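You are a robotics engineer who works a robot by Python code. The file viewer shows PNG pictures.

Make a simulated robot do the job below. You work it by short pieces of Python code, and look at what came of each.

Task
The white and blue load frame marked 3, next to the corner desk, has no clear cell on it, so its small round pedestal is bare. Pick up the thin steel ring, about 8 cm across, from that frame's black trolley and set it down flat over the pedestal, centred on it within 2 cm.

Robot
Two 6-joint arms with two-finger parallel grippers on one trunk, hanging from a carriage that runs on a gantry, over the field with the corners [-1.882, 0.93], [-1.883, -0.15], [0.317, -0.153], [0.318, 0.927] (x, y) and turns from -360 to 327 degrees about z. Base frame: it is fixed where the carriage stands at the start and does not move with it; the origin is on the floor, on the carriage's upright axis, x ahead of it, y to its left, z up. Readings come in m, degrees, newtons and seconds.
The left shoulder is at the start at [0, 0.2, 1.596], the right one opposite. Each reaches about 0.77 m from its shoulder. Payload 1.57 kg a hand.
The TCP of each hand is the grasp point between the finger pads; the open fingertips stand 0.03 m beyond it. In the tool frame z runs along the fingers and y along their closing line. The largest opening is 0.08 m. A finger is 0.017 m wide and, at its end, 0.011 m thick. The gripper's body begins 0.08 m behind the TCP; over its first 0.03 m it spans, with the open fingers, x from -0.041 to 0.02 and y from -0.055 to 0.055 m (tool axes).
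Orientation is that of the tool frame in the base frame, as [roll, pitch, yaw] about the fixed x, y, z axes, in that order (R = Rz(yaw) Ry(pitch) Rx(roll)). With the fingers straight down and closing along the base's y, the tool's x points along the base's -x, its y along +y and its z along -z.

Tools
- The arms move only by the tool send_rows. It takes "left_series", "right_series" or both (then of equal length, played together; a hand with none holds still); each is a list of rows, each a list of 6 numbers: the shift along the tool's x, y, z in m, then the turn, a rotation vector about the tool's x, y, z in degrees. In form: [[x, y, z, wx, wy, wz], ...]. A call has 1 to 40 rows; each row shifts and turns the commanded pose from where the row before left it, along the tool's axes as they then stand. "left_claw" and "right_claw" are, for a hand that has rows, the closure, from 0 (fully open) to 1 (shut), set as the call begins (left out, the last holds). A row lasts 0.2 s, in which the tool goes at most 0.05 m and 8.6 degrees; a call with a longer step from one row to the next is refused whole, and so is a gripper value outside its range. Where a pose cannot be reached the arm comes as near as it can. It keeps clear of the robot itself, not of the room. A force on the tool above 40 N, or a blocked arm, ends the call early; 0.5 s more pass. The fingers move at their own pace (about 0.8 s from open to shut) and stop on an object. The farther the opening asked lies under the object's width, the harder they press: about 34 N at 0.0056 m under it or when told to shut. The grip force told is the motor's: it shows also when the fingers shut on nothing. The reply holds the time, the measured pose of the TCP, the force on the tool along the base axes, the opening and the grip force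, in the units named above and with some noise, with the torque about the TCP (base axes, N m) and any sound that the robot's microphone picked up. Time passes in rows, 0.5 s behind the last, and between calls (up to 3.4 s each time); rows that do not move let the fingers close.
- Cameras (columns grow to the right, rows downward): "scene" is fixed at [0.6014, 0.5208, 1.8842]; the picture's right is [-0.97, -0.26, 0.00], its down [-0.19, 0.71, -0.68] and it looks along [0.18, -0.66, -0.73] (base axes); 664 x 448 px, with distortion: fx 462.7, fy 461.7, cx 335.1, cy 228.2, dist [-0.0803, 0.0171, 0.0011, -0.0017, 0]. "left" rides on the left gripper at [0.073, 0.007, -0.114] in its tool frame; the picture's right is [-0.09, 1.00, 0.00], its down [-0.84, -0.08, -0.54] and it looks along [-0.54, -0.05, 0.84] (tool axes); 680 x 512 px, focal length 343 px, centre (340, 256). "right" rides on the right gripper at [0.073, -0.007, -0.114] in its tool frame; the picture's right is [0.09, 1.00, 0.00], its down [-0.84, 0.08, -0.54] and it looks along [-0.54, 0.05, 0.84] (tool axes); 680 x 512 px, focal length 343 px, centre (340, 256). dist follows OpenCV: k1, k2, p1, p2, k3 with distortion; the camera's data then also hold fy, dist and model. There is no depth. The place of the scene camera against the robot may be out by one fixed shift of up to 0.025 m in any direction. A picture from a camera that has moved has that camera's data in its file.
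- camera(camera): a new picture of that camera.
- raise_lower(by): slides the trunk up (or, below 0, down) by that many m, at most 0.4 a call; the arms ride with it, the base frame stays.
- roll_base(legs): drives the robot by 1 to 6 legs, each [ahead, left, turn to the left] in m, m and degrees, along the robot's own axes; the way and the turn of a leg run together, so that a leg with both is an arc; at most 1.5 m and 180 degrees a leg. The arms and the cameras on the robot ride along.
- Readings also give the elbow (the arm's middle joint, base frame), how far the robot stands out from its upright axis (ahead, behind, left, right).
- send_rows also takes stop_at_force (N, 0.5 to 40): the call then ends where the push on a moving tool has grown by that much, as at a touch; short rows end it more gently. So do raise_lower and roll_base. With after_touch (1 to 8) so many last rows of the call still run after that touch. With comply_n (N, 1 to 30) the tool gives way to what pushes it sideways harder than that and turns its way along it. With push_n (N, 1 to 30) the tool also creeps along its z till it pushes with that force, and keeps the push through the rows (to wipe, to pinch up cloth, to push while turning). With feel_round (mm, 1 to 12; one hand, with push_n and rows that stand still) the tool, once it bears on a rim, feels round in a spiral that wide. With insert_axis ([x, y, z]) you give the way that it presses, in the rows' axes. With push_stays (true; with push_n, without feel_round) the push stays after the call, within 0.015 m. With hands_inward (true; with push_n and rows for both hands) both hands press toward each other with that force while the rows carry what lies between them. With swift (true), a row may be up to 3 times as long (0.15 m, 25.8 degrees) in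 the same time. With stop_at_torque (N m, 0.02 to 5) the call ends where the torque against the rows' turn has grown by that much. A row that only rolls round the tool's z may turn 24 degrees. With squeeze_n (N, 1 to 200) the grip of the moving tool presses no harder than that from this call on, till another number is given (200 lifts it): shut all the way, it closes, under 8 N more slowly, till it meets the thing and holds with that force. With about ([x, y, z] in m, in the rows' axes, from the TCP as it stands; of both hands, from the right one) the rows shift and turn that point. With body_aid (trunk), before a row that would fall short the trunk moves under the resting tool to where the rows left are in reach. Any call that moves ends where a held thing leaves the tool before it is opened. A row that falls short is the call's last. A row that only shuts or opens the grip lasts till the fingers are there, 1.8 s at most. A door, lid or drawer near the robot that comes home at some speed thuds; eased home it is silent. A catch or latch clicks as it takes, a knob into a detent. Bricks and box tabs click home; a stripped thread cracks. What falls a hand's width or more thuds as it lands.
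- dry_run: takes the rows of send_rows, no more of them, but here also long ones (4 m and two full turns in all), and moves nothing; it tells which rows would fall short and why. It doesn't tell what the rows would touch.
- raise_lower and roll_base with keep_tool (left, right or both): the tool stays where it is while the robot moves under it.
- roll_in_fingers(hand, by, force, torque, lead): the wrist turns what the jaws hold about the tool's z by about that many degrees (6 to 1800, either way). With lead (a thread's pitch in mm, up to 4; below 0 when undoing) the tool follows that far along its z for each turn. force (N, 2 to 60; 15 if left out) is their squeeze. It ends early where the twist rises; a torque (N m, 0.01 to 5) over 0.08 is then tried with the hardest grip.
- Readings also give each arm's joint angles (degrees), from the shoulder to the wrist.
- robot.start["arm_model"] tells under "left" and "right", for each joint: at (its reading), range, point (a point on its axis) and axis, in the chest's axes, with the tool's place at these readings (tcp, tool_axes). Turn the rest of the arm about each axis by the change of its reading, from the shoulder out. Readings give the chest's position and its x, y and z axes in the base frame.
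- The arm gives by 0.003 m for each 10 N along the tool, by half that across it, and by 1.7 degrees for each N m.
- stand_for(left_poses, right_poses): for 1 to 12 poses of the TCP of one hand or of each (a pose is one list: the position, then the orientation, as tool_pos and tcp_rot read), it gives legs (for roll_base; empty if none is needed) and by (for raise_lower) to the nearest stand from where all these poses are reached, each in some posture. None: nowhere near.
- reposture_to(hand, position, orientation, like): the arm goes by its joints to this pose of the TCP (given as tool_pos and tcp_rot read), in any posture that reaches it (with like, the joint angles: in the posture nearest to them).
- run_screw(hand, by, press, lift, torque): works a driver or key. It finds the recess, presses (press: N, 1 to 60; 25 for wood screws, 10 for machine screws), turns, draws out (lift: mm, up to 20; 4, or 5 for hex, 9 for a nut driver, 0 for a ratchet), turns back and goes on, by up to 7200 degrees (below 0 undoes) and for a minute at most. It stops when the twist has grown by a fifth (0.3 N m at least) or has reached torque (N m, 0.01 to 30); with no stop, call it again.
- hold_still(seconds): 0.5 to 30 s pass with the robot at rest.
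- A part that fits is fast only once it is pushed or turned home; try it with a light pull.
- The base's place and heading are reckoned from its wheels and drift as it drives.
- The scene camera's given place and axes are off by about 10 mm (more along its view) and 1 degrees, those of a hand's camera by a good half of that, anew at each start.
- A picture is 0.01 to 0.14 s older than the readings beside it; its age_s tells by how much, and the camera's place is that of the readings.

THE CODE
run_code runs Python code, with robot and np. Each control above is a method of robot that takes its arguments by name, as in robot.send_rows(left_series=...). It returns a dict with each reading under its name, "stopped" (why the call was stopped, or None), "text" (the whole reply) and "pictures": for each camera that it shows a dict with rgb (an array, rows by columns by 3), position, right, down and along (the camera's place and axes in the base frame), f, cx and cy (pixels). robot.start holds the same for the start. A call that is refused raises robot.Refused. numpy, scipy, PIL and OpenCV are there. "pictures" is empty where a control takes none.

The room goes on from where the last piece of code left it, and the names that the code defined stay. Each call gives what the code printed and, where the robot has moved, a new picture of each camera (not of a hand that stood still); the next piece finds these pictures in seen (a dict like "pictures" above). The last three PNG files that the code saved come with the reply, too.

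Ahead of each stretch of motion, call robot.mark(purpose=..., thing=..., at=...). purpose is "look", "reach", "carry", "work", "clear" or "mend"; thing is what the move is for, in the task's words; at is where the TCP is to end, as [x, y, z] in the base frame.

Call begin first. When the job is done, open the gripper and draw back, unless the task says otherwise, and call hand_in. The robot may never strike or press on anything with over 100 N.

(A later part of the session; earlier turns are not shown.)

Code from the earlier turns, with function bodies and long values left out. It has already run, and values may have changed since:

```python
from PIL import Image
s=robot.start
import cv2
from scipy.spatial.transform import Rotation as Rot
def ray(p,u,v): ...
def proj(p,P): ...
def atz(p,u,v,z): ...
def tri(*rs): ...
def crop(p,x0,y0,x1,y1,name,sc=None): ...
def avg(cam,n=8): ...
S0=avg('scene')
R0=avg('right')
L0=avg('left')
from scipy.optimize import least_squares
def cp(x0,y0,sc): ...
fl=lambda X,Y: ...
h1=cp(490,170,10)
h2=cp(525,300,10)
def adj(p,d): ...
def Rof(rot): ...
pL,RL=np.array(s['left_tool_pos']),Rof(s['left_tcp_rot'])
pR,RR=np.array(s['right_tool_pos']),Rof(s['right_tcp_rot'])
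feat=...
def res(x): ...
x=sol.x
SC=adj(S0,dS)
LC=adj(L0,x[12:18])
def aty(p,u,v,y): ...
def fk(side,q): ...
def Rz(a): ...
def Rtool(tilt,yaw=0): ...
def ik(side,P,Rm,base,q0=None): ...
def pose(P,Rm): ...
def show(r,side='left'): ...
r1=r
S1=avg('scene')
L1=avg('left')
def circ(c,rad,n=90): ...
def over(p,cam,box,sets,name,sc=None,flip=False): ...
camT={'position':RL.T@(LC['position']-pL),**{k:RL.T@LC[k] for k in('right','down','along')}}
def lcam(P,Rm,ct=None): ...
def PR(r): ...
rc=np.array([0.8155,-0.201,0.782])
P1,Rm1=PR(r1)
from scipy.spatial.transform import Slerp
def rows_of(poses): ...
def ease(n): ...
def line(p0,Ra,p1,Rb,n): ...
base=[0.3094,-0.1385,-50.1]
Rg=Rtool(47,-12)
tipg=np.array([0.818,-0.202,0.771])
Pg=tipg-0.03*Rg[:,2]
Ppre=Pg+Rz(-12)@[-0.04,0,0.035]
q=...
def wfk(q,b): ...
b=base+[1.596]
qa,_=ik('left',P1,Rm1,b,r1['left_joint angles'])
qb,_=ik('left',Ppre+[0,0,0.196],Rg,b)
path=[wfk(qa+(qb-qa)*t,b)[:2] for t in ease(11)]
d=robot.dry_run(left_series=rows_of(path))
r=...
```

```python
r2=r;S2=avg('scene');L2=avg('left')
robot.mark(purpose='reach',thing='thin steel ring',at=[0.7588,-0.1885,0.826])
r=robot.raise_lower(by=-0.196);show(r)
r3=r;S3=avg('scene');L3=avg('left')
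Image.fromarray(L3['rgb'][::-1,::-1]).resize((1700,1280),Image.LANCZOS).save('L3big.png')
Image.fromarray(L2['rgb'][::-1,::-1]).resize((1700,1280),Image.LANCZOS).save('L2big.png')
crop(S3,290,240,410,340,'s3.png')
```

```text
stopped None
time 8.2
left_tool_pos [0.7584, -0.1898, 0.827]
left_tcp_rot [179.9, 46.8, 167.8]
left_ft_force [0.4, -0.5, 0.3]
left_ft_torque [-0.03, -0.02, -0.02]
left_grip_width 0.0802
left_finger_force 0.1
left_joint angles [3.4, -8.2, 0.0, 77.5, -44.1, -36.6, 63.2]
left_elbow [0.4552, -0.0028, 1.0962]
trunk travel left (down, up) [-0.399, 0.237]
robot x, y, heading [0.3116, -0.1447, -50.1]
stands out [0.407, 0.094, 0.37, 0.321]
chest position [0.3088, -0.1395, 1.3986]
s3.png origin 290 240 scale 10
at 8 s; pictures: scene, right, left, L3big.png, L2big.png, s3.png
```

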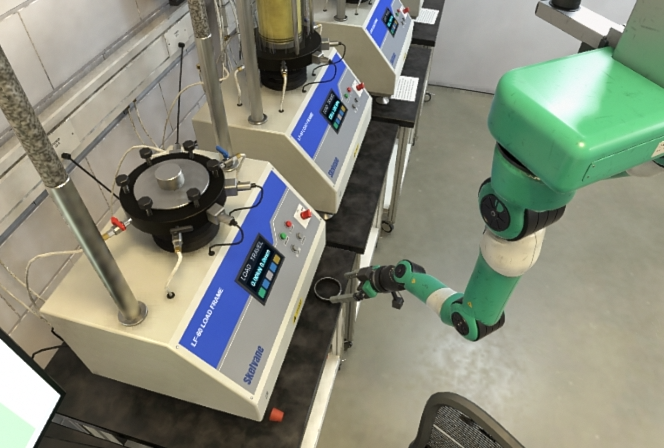

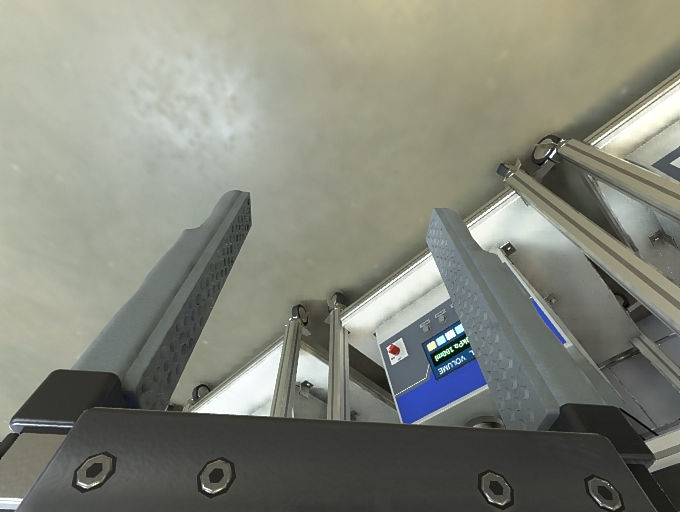

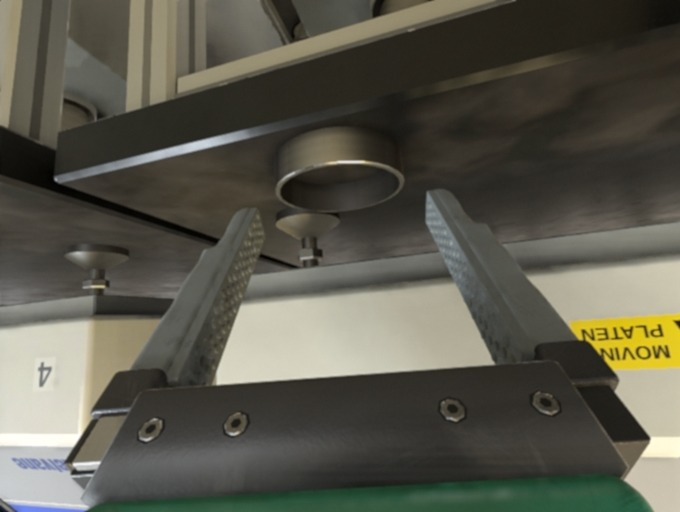

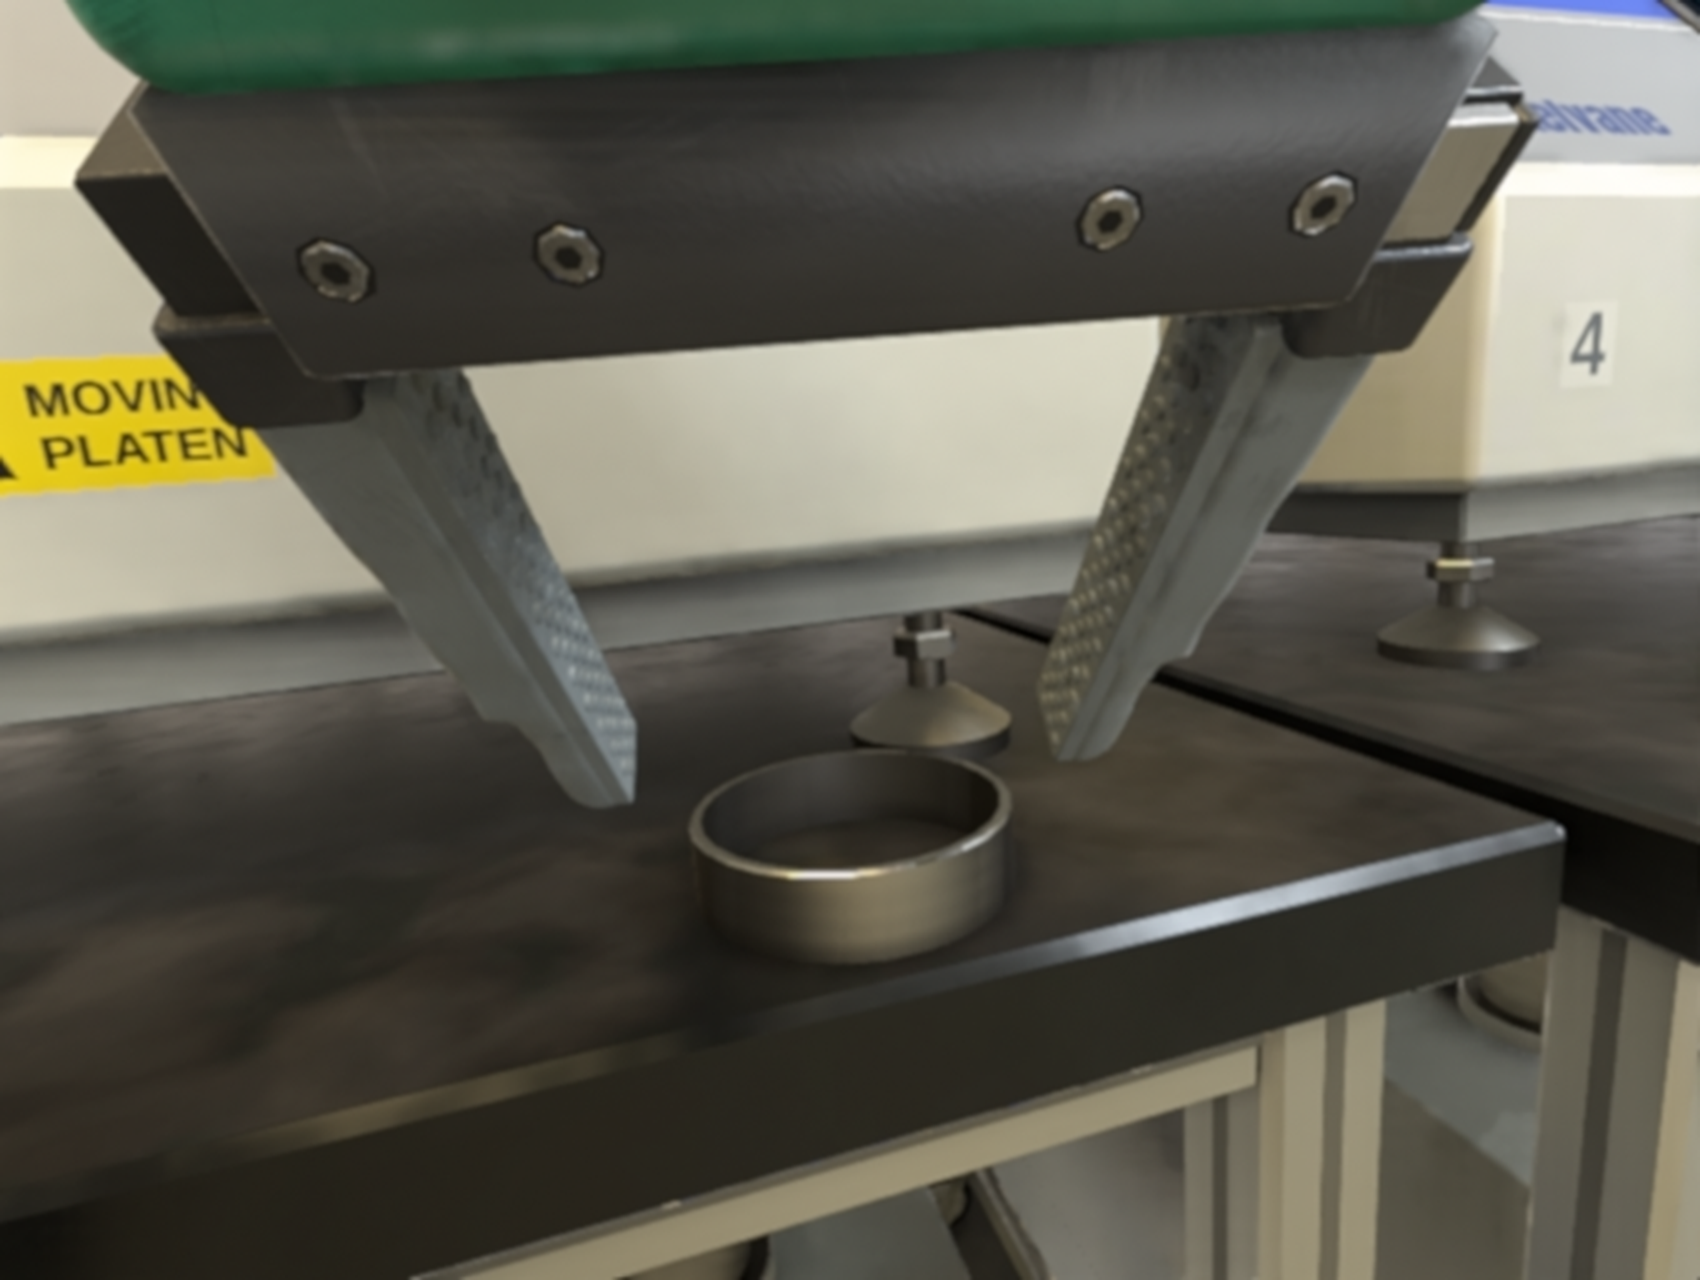

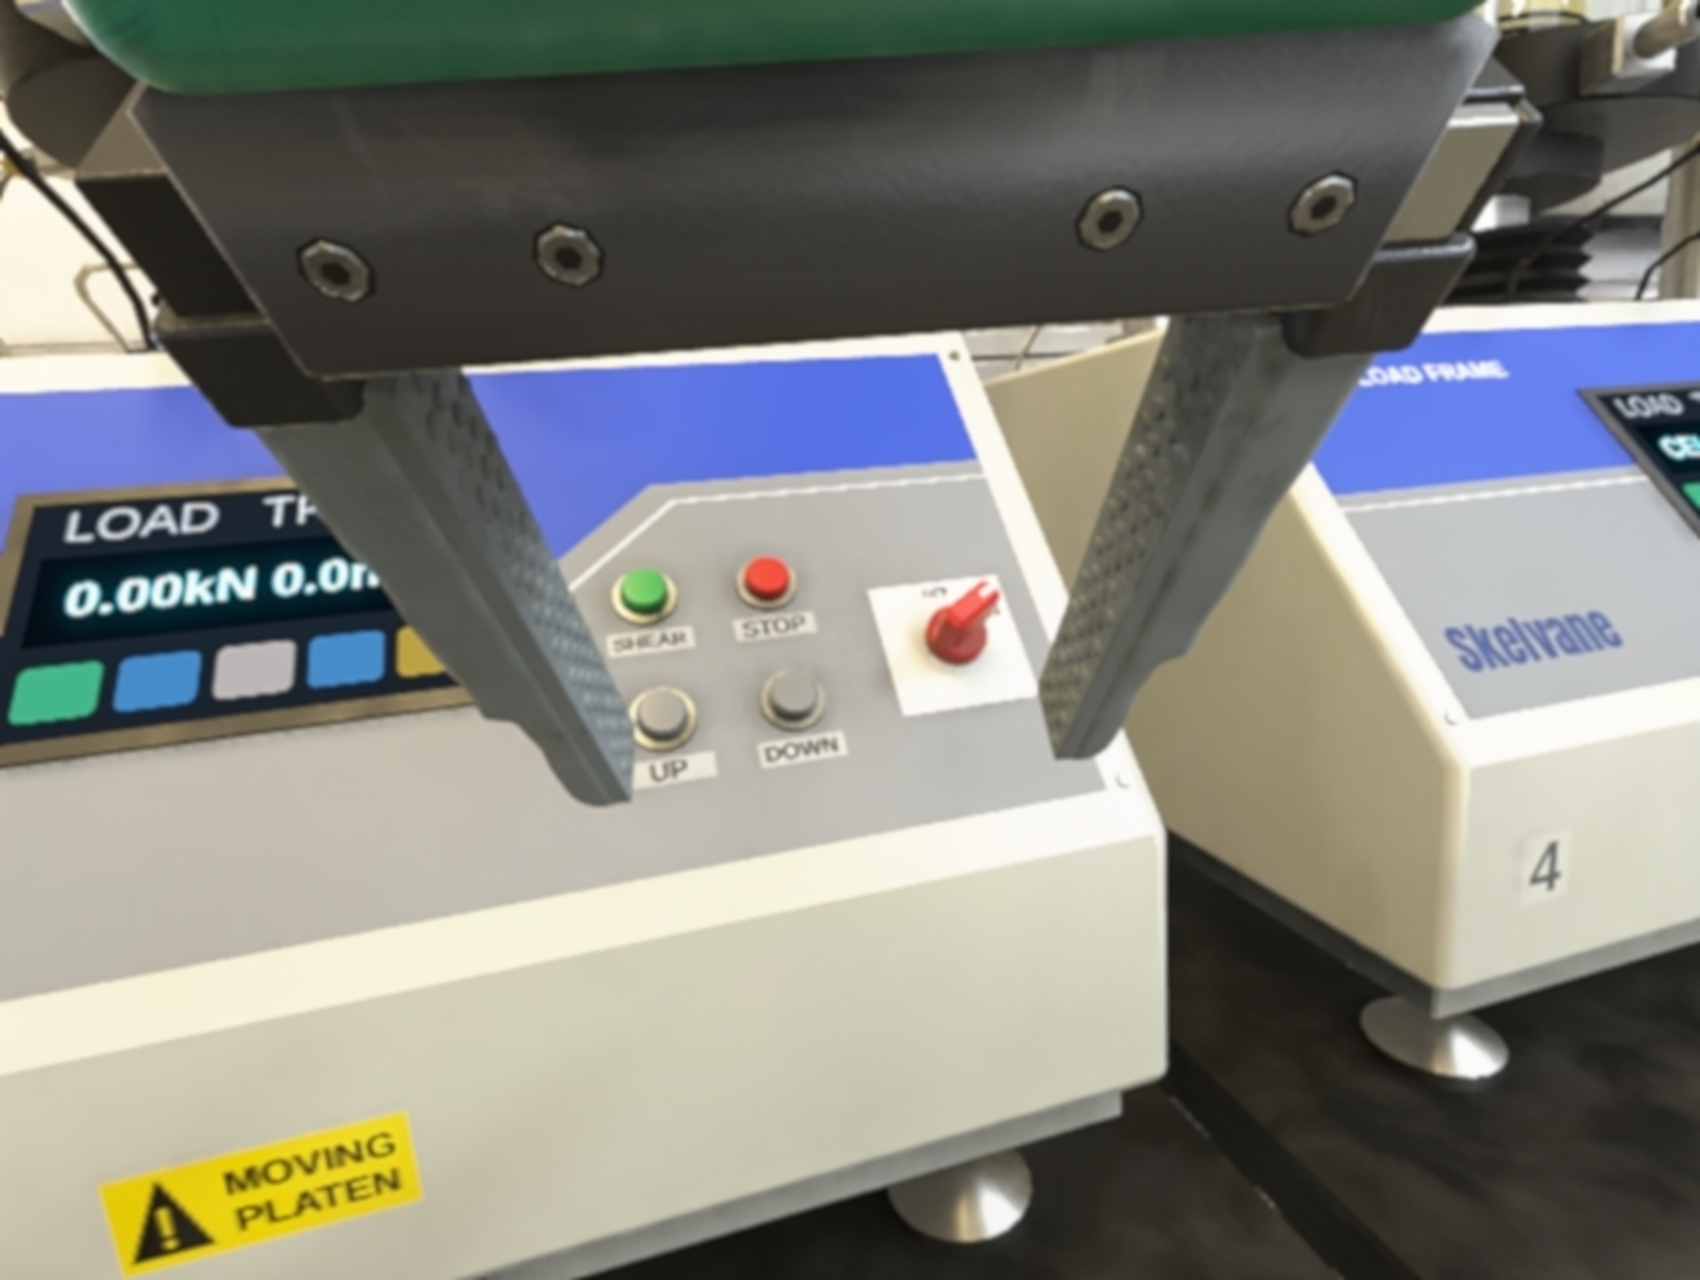

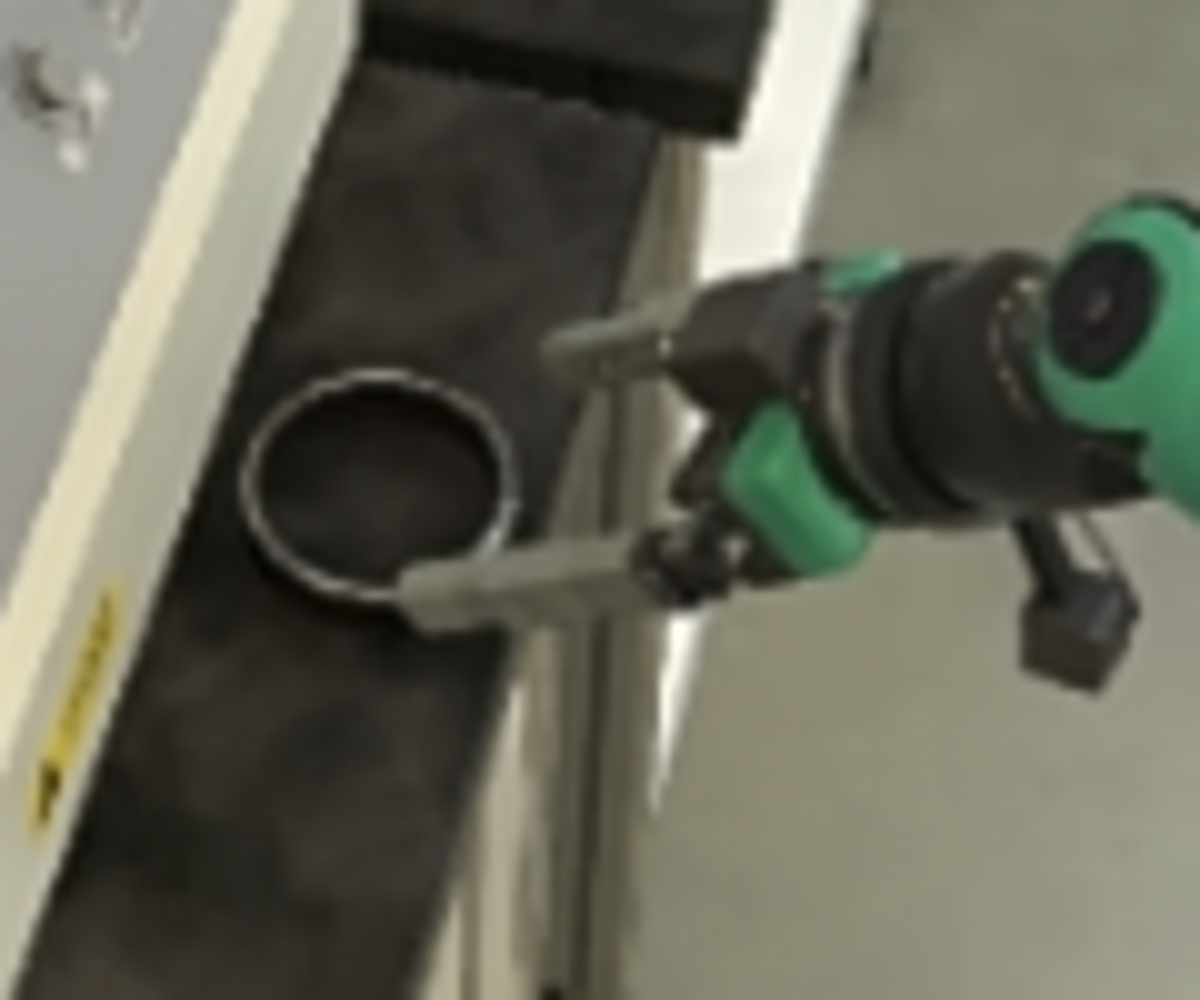

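```python
def gam(im,g=0.6): return (255*(im/255.)**g).astype(np.uint8)
crop(gam(L3['rgb']),225,110,455,250,'a.png',7)
crop(L2,225,170,455,260,'b.png',7)
crop(S0,230,150,340,330,'c.png',8)
```

```text
a.png origin 225 110 scale 7
b.png origin 225 170 scale 7
c.png origin 230 150 scale 8
at 8 s; pictures: a.png, b.png, c.png
```

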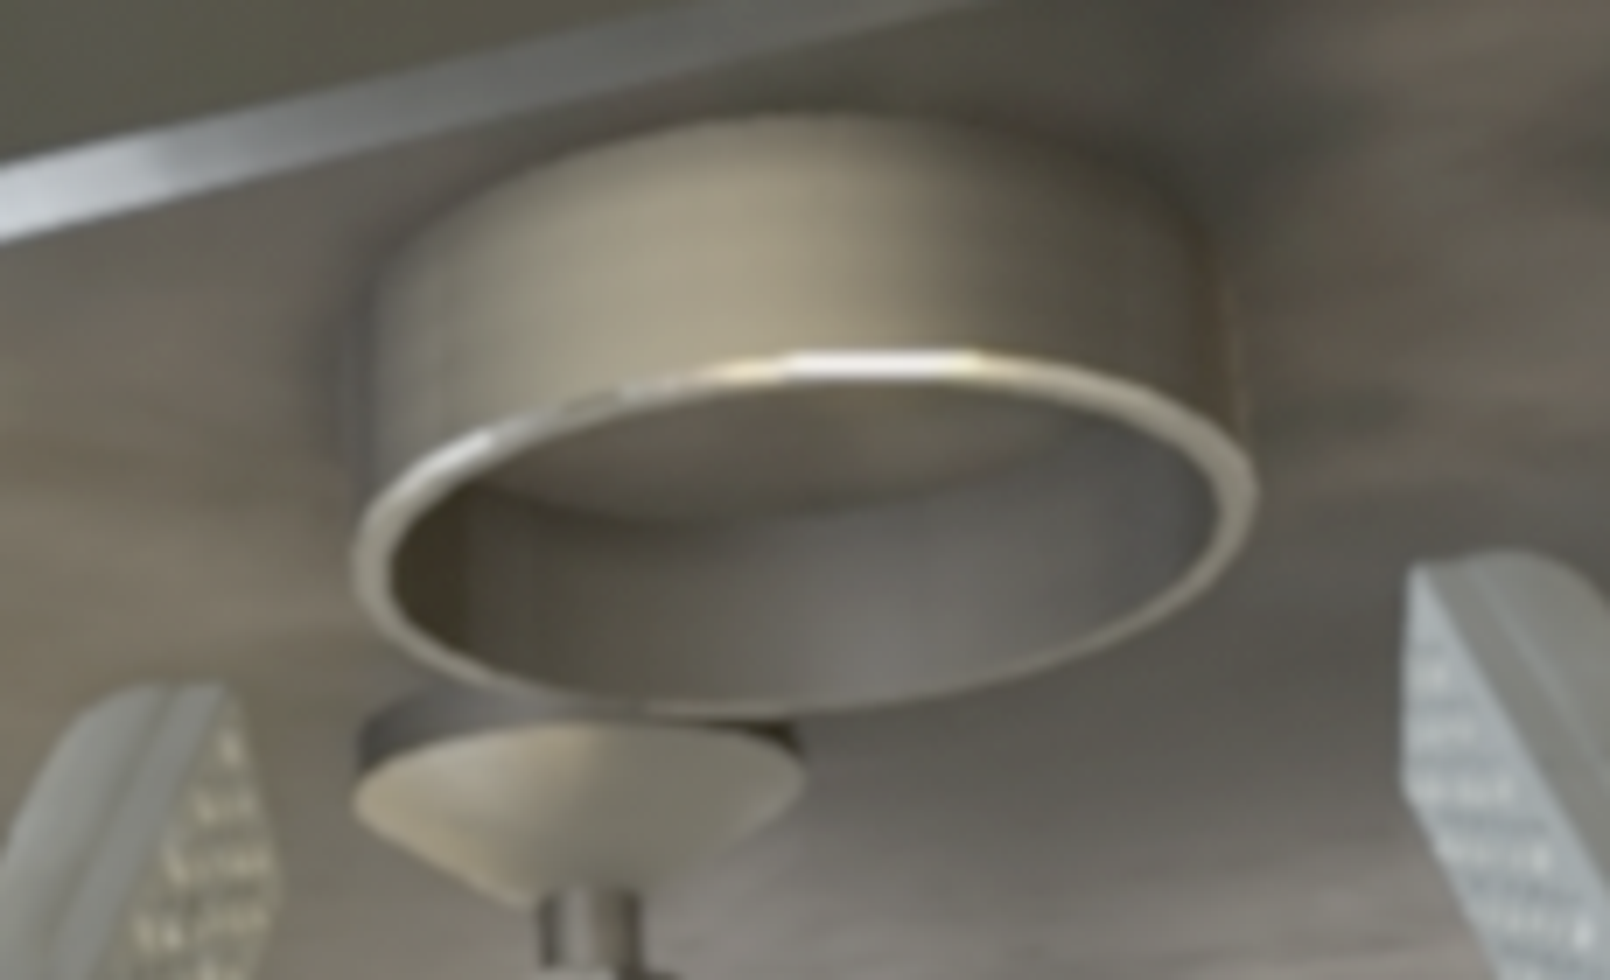

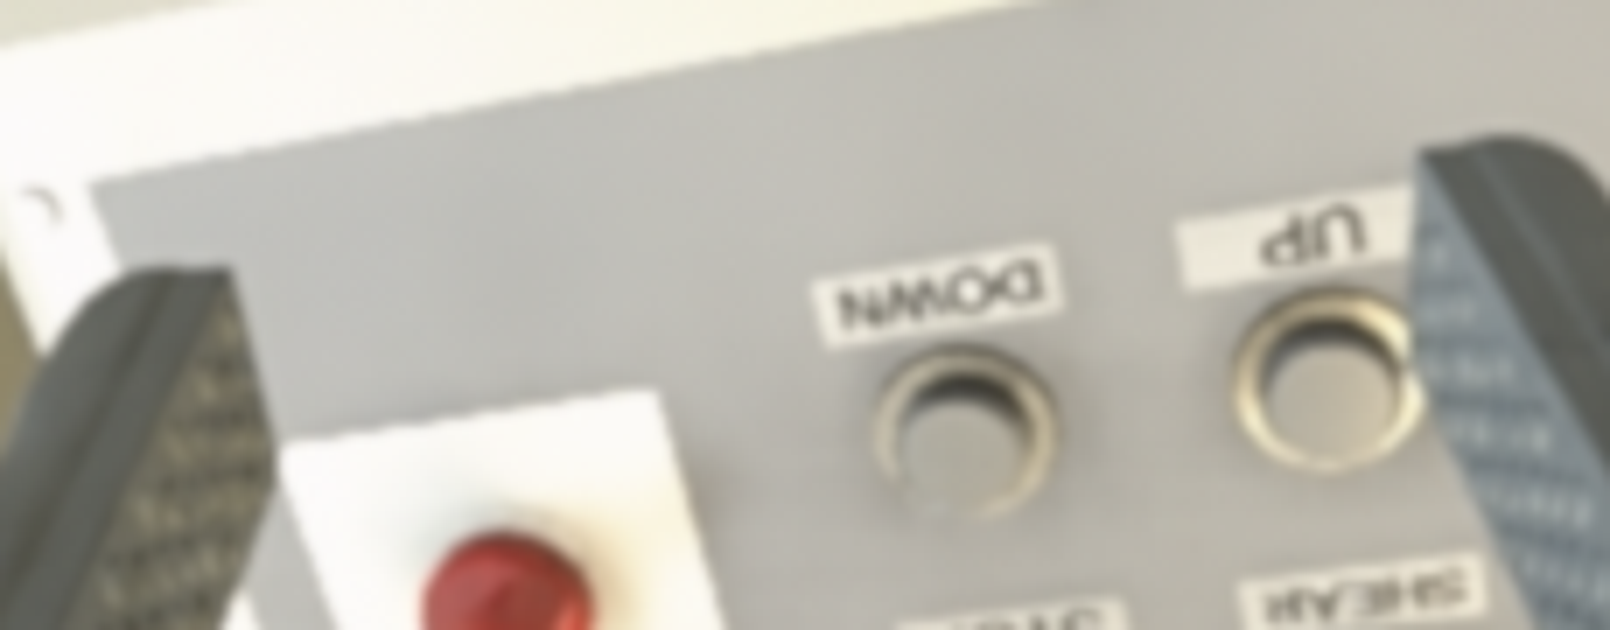

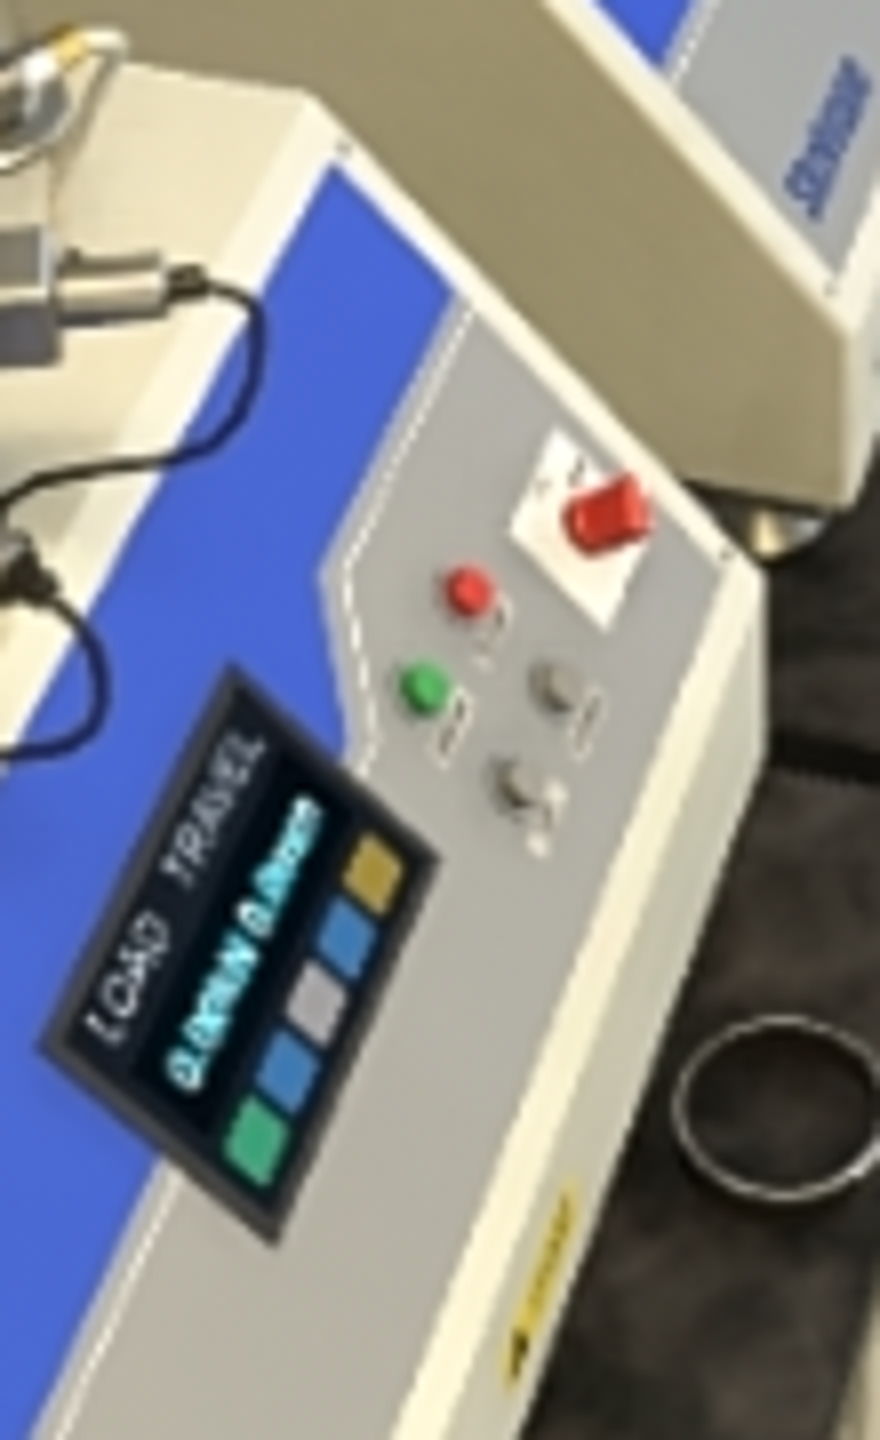

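```python
print([robot.camera(camera='left')['pictures']['left']['position'] for i in range(3)],robot.camera(camera='left').keys())
for rr,Lp in((s,L0),(r1,L1),(r2,L2),(r3,L3)):
    P,Rm=PR(rr);print(Rm.T@(Lp['position']-P),Rm.T@Lp['right'],Rm.T@Lp['along'])
a_=cp(225,110,7);b_=cp(225,170,7);c_=cp(230,150,8);s3_=cp(290,240,10);o1_=cp(560,140,6);o2_=cp(410,180,13);rg_=cp(280,240,10)
views={'L0':(s,L0),'L1':(r1,L1),'L2':(r2,L2),'L3':(r3,L3)}
nom={'position':np.mean([PR(rr)[1].T@(Lp['position']-PR(rr)[0]) for rr,Lp in views.values()],0)}
M=np.mean([PR(rr)[1].T@np.c_[Lp['right'],Lp['down'],Lp['along']] for rr,Lp in views.values()],0);M=Rot.from_matrix(M).as_matrix()
nom.update(right=M[:,0],down=M[:,1],along=M[:,2])
def toolpose(Lp):
    Rm=Rot.from_matrix(np.c_[Lp['right'],Lp['down'],Lp['along']]@M.T).as_matrix();return Lp['position']-Rm@nom['position'],Rm
F=[{('L0' if k=='L' else k):v for k,v in f.items()} for f in feat]
F[5]['L1']=(492,134);F[6]['L1']=(320,328);F[7]['L1']=(526,191)
F+=[{'S':c_(333,163),'L2':fl(938,352)},{'S':c_(453,293),'L2':fl(977,460)},{'S':c_(318,577),'L2':fl(652,485)},
{'S':c_(470,590),'L2':fl(767,576)},{'S':c_(427,686),'L2':fl(645,590)},{'S':c_(510,532),'L2':fl(868,590)},{'S':c_(606,630),'L2':fl(903,715)},{'S':c_(558,428),'L2':fl(997,575)},
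{'S':c_(256,1143),'L2':fl(56,693)},{'S':c_(288,1072),'L2':fl(156,682)},{'S':c_(317,1004),'L2':fl(254,670)},{'S':c_(346,939),'L2':fl(346,659)},{'S':c_(36,1047),'L2':fl(18,495)},
{'S':c_(727,553),'L2':fl(1122,781)},{'S':c_(831,289),'L2':fl(1452,717)},
{'L2':fl(407,1110),'L3':None},{'L2':fl(423,1197),'L3':fl(273,473)},{'L2':fl(1547,866),'L3':fl(1589,345)},{'L2':fl(1568,893),'L3':fl(1611,384)},{'L2':fl(1438,1018),'L3':fl(1463,541)}]
F=[f for f in F if None not in f.values()]
ringobs=[('L3','o',[a_(*t) for t in[(353,570),(1258,490),(880,351),(700,716),(1150,620),(430,668),(1150,390),(450,447),(1000,682),(372,518),(1240,452)]],0.6),
('L3','i',[a_(*t) for t in[(391,572),(1219,497),(880,378),(1100,404),(500,453),(1150,598),(450,654),(700,392)]],0.6),
('L3','b',[a_(*t) for t in[(820,111),(600,150),(1000,130),(480,200)]],1.0),
('L1','o',[o1_(*t) for t in[(494,575),(650,712),(700,316),(560,418),(530,668)]],1.0),
('L1','i',[o1_(*t) for t in[(523,575),(650,690),(700,346),(570,460)]],1.0),
('S','m',[rg_(*t) for t in[(347,480),(612,495),(480,375),(478,598),(570,567),(385,560),(385,408),(575,413)]],0.4)]
tips=[((.0085,.0401,.03),b_(1420,150)),((-.0085,.0401,.03),a_(1404,790)),((.0085,-.0401,.03),b_(232,267)),((-.0085,-.0401,.03),b_(279,468))]
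stips=[('L0',[0,.048,.029],h2(138,1140),1.2),('L0',[0,-.04,.03],h2(128,745),1),('L1',[.0085,-.04,.03],o2_(663,860),1),('L1',[-.0085,-.04,.03],o2_(617,808),1),('L3',[-.0085,-.04,.03],s3_(540,350),1),('L3',[.0085,-.04,.03],s3_(572,388),1),('L3',[0,.046,.03],s3_(405,610),1.2)]
def cdist(cam,c,rad,pts):
    Q=proj(cam,circ(c,rad,720));out=[]
    for uv in pts:
        i=np.argmin(((Q-uv)**2).sum(1));t=Q[(i+1)%720]-Q[i-1];t/=np.linalg.norm(t);d=uv-Q[i];out.append(t[0]*d[1]-t[1]*d[0])
    return np.array(out)
VN=list(views)
def unpack(x):
    C={'S':adj(S0,x[:6]),'R':adj(R0,x[6:12])};ct=adj(nom,x[12:18]);T={}
    for i,n in enumerate(VN):
        P,Rm=toolpose(views[n][1]);d=x[26+6*i:32+6*i];T[n]=(P+d[:3],Rot.from_rotvec(d[3:]).as_matrix()@Rm);C[n]=lcam(*T[n],ct)
    return C,T,ct
def res2(x):
    C,T,ct=unpack(x);k=26+6*len(VN)
    r=[x[:3]/0.016,x[3:6]/0.012,x[6:9]/0.005,x[9:12]/0.008,x[12:15]/0.005,x[15:18]/0.008,x[24:26]/0.001,x[26:k]/np.tile([.0005]*3+[.0015]*3,len(VN))]
    for f,P in zip(F,x[k:].reshape(-1,3)):
        for c,uv in f.items(): r.append((proj(C[c],P)[0]-uv)/(0.5 if c=='S' else 0.8))
    c=x[18:21];Ro,Ri,h=x[21:24]
    for v,kind,pts,sg in ringobs:
        r.append(cdist(C[v],c-[0,0,h*(kind=='b')],{'o':Ro,'b':Ro,'i':Ri,'m':(Ro+Ri)/2}[kind],pts)/sg)
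    c0=lcam(np.zeros(3),np.eye(3),ct)
    for t,uv in tips: r.append((proj(c0,np.array(t)+[np.sign(t[0])*x[25],0,x[24]])[0]-uv)/0.6)
    for v,t,uv,sg in stips: r.append((proj(C['S'],T[v][0]+T[v][1]@(np.array(t)+[0,0,x[24]]))[0]-uv)/sg)
    r.append((proj(C['S'],pR+RR@[0,0.048,0.029])[0]-h1(142,1135))/1.2)
    r.append((proj(C['S'],pR+RR@[0,-0.04,0.03])[0]-h1(143,860))/1.)
    r.append((proj(C['S'],pR+RR@[0,0,-0.225]+.034*np.array([.179,.984,0]))[0]-h1(445,366))/1)
    r.append((proj(C['S'],pL+RL@[0,0,-0.225]+.034*np.array([.519,.855,0]))[0]-h2(531,458))/1)
    for t,uv in zip([(.0085,.04,.03),(-.0085,.04,.03),(.0085,-.04,.03),(-.0085,-.04,.03)],[(617,758),(635,683),(1076,797),(1072,720)]):
        r.append((proj(C['R'],pR+RR@(np.array(t)+[np.sign(t[0])*x[25],0,x[24]]))[0]-fl(*uv))/1.5)
    return np.concatenate(r)
x0=np.r_[x[:12],np.zeros(6),0.815,-0.204,0.78,.039,.036,.02,0,0,np.zeros(6*len(VN))]
C,T,ct=unpack(x0);x0=np.r_[x0,np.ravel([tri(*[ray(C[c],*uv) for c,uv in f.items()])[0] for f in F])]
so=least_squares(res2,x0,x_scale=0.001,loss='soft_l1',f_scale=1.5);X=so.x
sd=np.sqrt(np.diag(np.linalg.inv(so.jac.T@so.jac)))
print(X[:18].reshape(3,6));print('ring',X[18:26],sd[18:26]);print(so.fun.round(1))
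C,T,ct=unpack(X);print(T['L3'][0],'ring in tool',T['L3'][1].T@(X[18:21]-T['L3'][0]))
c=X[18:21];Ro,Ri,h=X[21:24]
over({'rgb':gam(L3['rgb'])},C['L3'],(225,110,455,250),[circ(c,Ro),circ(c,Ri),circ(c-[0,0,h],Ro)],'o1.png',7)
```

```text
[array([ 0.6292, -0.1554,  0.8525]), array([ 0.6292, -0.1554,  0.8525]), array([ 0.6292, -0.1554,  0.8525])] dict_keys(['stopped', 'text', 'taken', 'pictures'])
[ 0.0723  0.0065 -0.1155] [-0.0923  0.9958 -0.0018] [-0.5424 -0.0489  0.8387]
[ 0.0728  0.0065 -0.1142] [-0.0907  0.9959 -0.0006] [-0.5427 -0.0489  0.8385]
[ 0.0739  0.006  -0.1152] [-0.0916  0.9958 -0.0009] [-0.54   -0.0489  0.8402]
[ 0.0728  0.0065 -0.1148] [-0.0914  0.9958 -0.0003] [-0.5398 -0.0493  0.8403]
[[ 0.0035  0.0114 -0.0123  0.0053  0.0059 -0.0075]
 [ 0.0061 -0.0007 -0.0031  0.0048  0.0049 -0.0007]
 [-0.0002 -0.0021 -0.0075 -0.0096  0.0047  0.0066]]
ring [ 0.8149 -0.2036  0.7793  0.0391  0.0357  0.0187 -0.0014 -0.0005] [0.0015 0.0005 0.0011 0.0003 0.0003 0.0004 0.0011 0.0002]
[ 0.2  0.7 -0.8  0.4  0.5 -0.6  1.2 -0.1 -0.6  0.6  0.6 -0.1 -0.  -0.4
 -1.5 -1.2  0.6  0.8 -1.4 -0.5  0.3 -0.1  0.2 -0.7 -0.5 -0.2  0.4  0.3
  0.2  0.5 -0.5  0.2  0.  -0.1  0.2 -0.1 -0.   0.1 -0.6 -0.1 -0.7  0.5
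  0.6 -0.1 -0.5  0.4  0.1  1.1 -0.3  0.2  0.   0.5  0.4  0.1 -0.3 -0.3
 -0.1 -0.3 -0.  -0.1  0.   0.1 -0.  -0.1  0.   0.1  0.6  0.   0.   0.
 -0.2  0.3 -0.7  0.1 -0.5 -0.2  1.3 -1.2  0.8 -0.6  0.2  0.6 -0.3  0.5
 -0.1 -0.5  0.2  0.5  0.1 -0.2  0.1 -0.1  0.1 -0.1  0.1 -0.   0.2 -0.9
  0.3 -0.4 -0.1  0.4 -0.1  0.1 -0.1  0.4 -0.1  0.1 -0.1  0.2 -0.1  0.1
 -0.1  0.3 -0.1  0.1  0.  -0.1  0.  -0.  -0.1 -0.4  0.1 -0.2  0.   0.1
 -0.   0.1  0.   0.1 -0.   0.  -0.  -0.1  0.  -0.   0.   0.2 -0.1  0.1
 -0.3  0.7 -0.2  0.2 -0.1  0.1 -0.   0.   0.1 -0.  -0.   0.  -0.2 -0.
  0.2  0.   0.   0.  -0.  -0.   0.3  0.  -0.3 -0.  -1.3 -0.7  0.9  0.8
 -0.6  1.2  0.6  0.5  1.  -1.3 -0.6 -0.5 -0.  -0.3  0.2  0.2 -0.8  1.1
  0.2  0.7  0.  -0.3 -0.5  0.6  0.8  0.6  2.5 -0.3 -0.3  0.1 -0.8 -0.2
  0.3  0.8  0.4  1.5  1.2 -0.   0.4 -0.4 -1.5  0.8  0.2 -0.8  0.  -0.2
  0.9  0.4  0.2 -0.6  0.4  1.1 -0.1 -0.2 -0.2 -0.5 -0.1  0.6  0.3  0.9
  1.2 -0.6  0.4 -0.6  0.7  0.3 -0.  -0.9 -0.6  0.6 -0.2 -0.6 -0.8  0.3
  0.4 -0.4  0.6  1.1]
[ 0.7583 -0.1898  0.8264] ring in tool [-0.0057 -0.0016  0.0747]
at 8 s; pictures: o1.png
```

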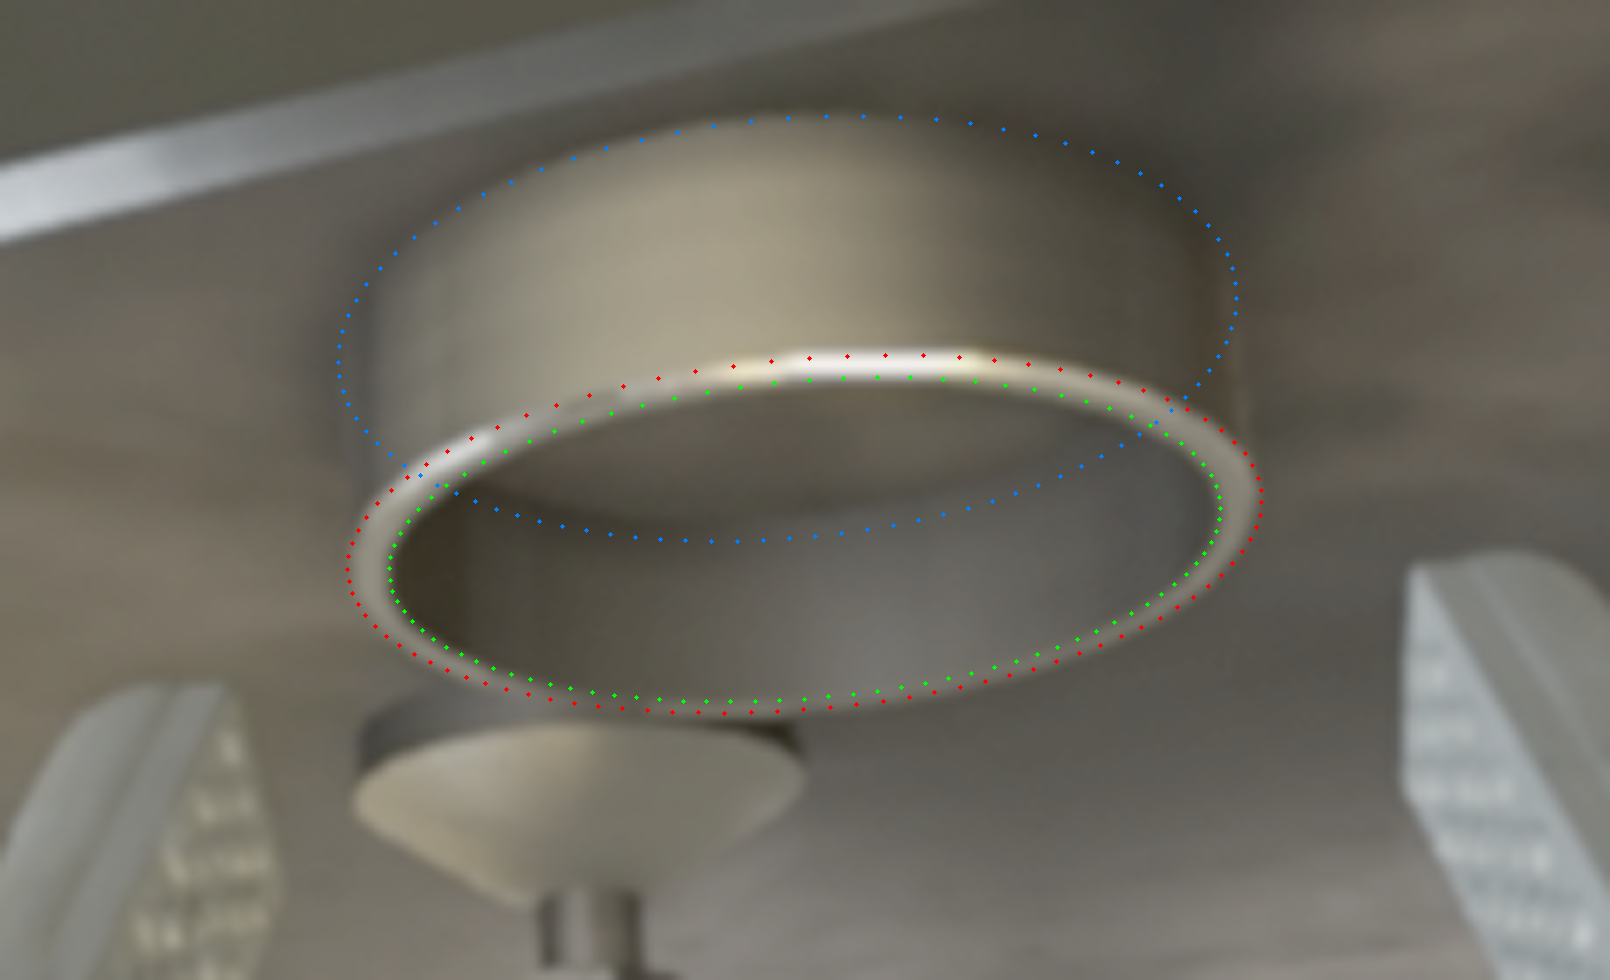

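```python
ring=X[18:21].copy();ztab=ring[2]-X[23]
P3,Rm3=T['L3'];fw=np.array([Rm3[0,2],Rm3[1,2],0]);fw/=np.linalg.norm(fw)
tipg=np.r_[ring[:2],ztab+0.009]+0.008*fw;Pg=tipg-0.03*Rm3[:,2]
Pmid=Pg-0.022*fw+[0,0,0.016]
print(Pg,Pmid,Rm3[:,1])
robot.mark(purpose='reach',thing='thin steel ring',at=[float(v) for v in Pg])
r=robot.send_rows(left_series=rows_of(line(P3,Rm3,Pmid,Rm3,4)));show(r)
r4=r;L4=avg('left');S4=avg('scene')
P4,Rm4=toolpose(L4);print(P4)
over({'rgb':gam(L4['rgb'])},lcam(P4,Rm4,ct),(225,120,455,260),[circ(c,Ro),circ(c,Ri),circ(c-[0,0,h],Ro)],'o1.png',7)
```

```text
[ 0.8014 -0.2007  0.7902] [ 0.7798 -0.1961  0.8062] [0.2105 0.9776 0.0014]
stopped None
time 9.4
left_tool_pos [0.7793, -0.1966, 0.8065]
left_tcp_rot [179.9, 46.8, 167.8]
left_ft_force [0.3, 0.4, 0.4]
left_ft_torque [0.01, -0.02, -0.01]
left_grip_width 0.0802
left_finger_force 0.0
left_joint angles [6.2, -2.1, 0.0, 65.5, -49.1, -30.7, 67.7]
left_elbow [0.4788, -0.0254, 1.0969]
left joints allow a turn about the tool's z of [240.0, -100.0]
trunk travel left (down, up) [-0.399, 0.237]
robot x, y, heading [0.3116, -0.1447, -50.1]
stands out [0.407, 0.094, 0.382, 0.321]
chest position [0.3088, -0.1394, 1.3987]
[ 0.7808 -0.1956  0.8064]
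at 9 s; pictures: scene, left, o1.png
```

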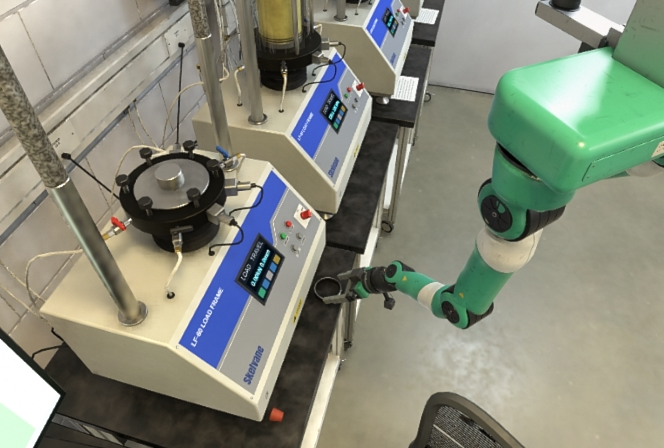

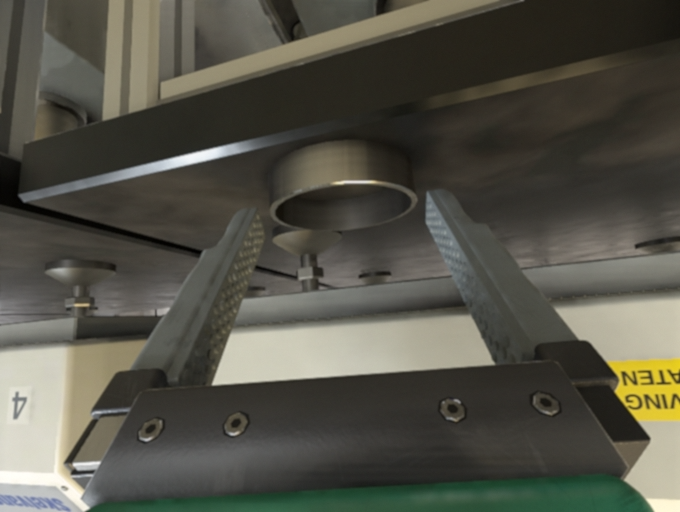

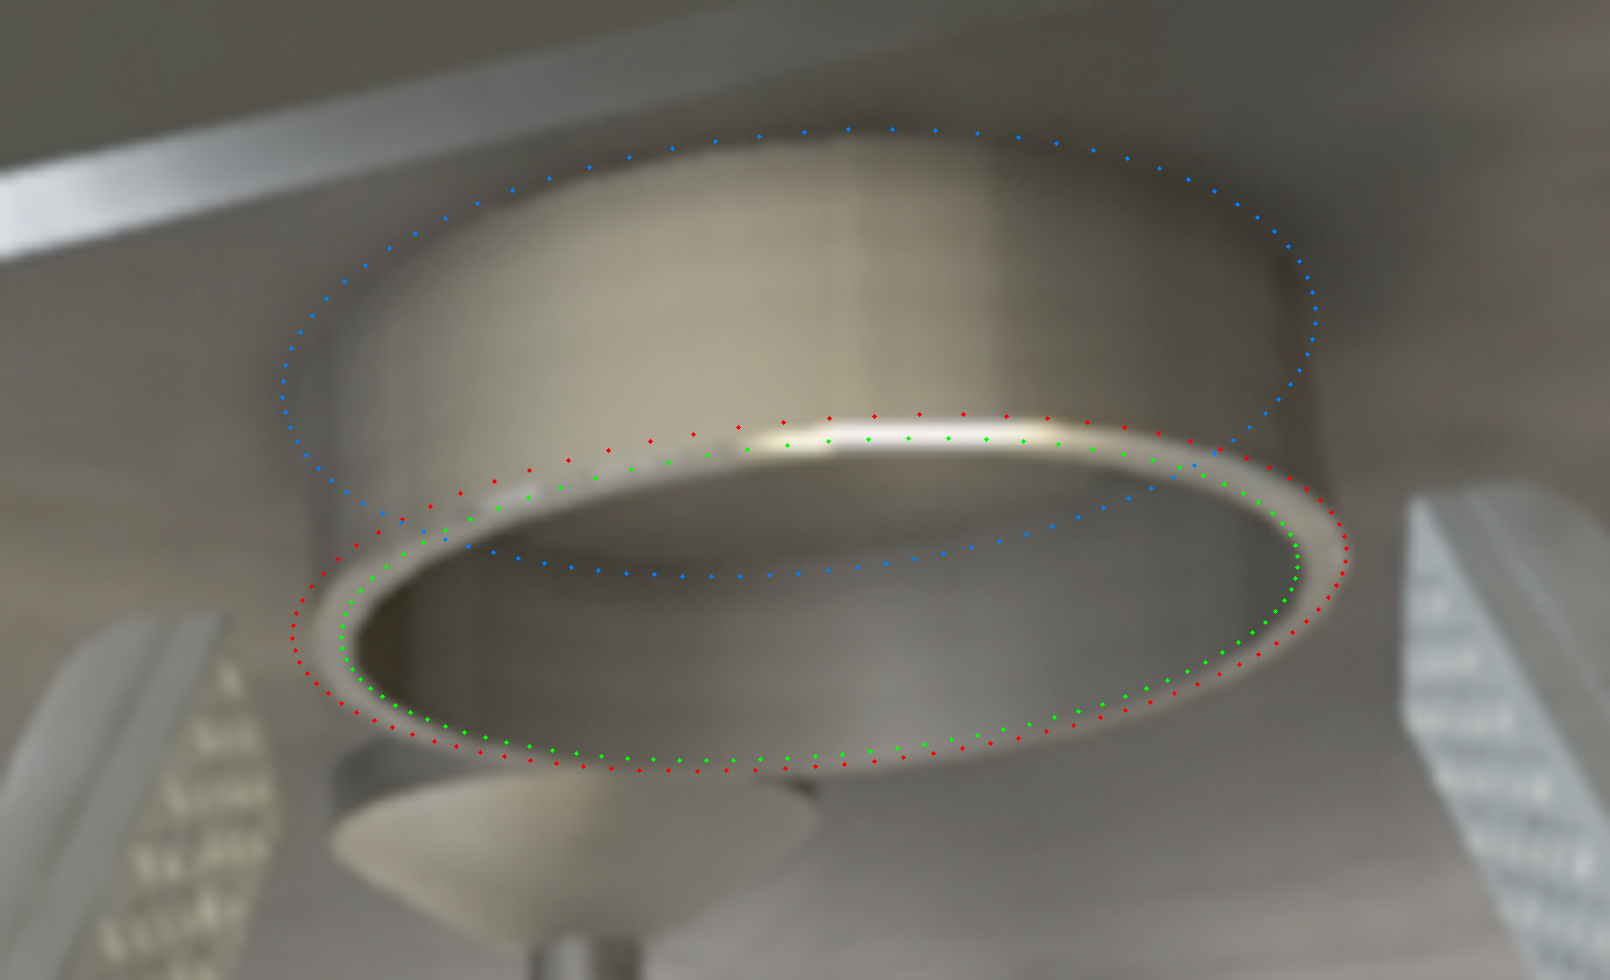

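```python
a4=cp(225,120,7)
cm=lcam(Pmid,Rm3,ct)
po=[a4(*t) for t in[(312,635),(1350,550),(930,421),(720,778),(1200,690),(400,725)]]
pi_=[a4(*t) for t in[(356,640),(1304,560),(930,449),(500,522),(1200,484)]]
f=least_squares(lambda v:np.r_[cdist(cm,v[:3],0.0385,po),cdist(cm,v[:3],v[3],pi_)],np.r_[c,.0355],x_scale=.001)
dy=float(Rm3[:,1]@(f.x[:3]-Pmid));print(f.x,f.fun.round(1),'dy',dy)
if abs(dy)<0.002:
    Pg2=Pg+dy*Rm3[:,1]
    r=robot.send_rows(left_series=rows_of(line(Pmid,Rm3,Pg2,Rm3,6)),stop_at_force=4);show(r)
    r5=r;L5=avg('left');S5=avg('scene')
    crop(gam(L5['rgb']),225,130,455,270,'a.png',7);crop(S5,290,240,410,340,'s3.png')
```

```text
[ 0.8135 -0.2032  0.7798  0.0352] [-0.1  0.   0.6  0.5 -0.  -0.6  0.3  0.1 -0.2  0.  -0.5] dy 0.0001254023540386683
stopped None
time 11.1
left_tool_pos [0.8026, -0.1992, 0.7906]
left_tcp_rot [180.0, 46.8, 167.8]
left_ft_force [0.0, -0.9, -0.6]
left_ft_torque [0.01, -0.01, -0.02]
left_grip_width 0.0802
left_finger_force 0.1
left_joint angles [9.2, 4.8, 0.0, 51.8, -58.0, -24.6, 76.2]
left_elbow [0.5045, -0.0492, 1.1005]
left joints allow a turn about the tool's z of [250.0, -90.0]
trunk travel left (down, up) [-0.399, 0.237]
robot x, y, heading [0.3116, -0.1447, -50.1]
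stands out [0.416, 0.094, 0.396, 0.321]
chest position [0.3089, -0.1394, 1.3987]
a.png origin 225 130 scale 7
s3.png origin 290 240 scale 10
at 11 s; pictures: scene, left, a.png, s3.png
```

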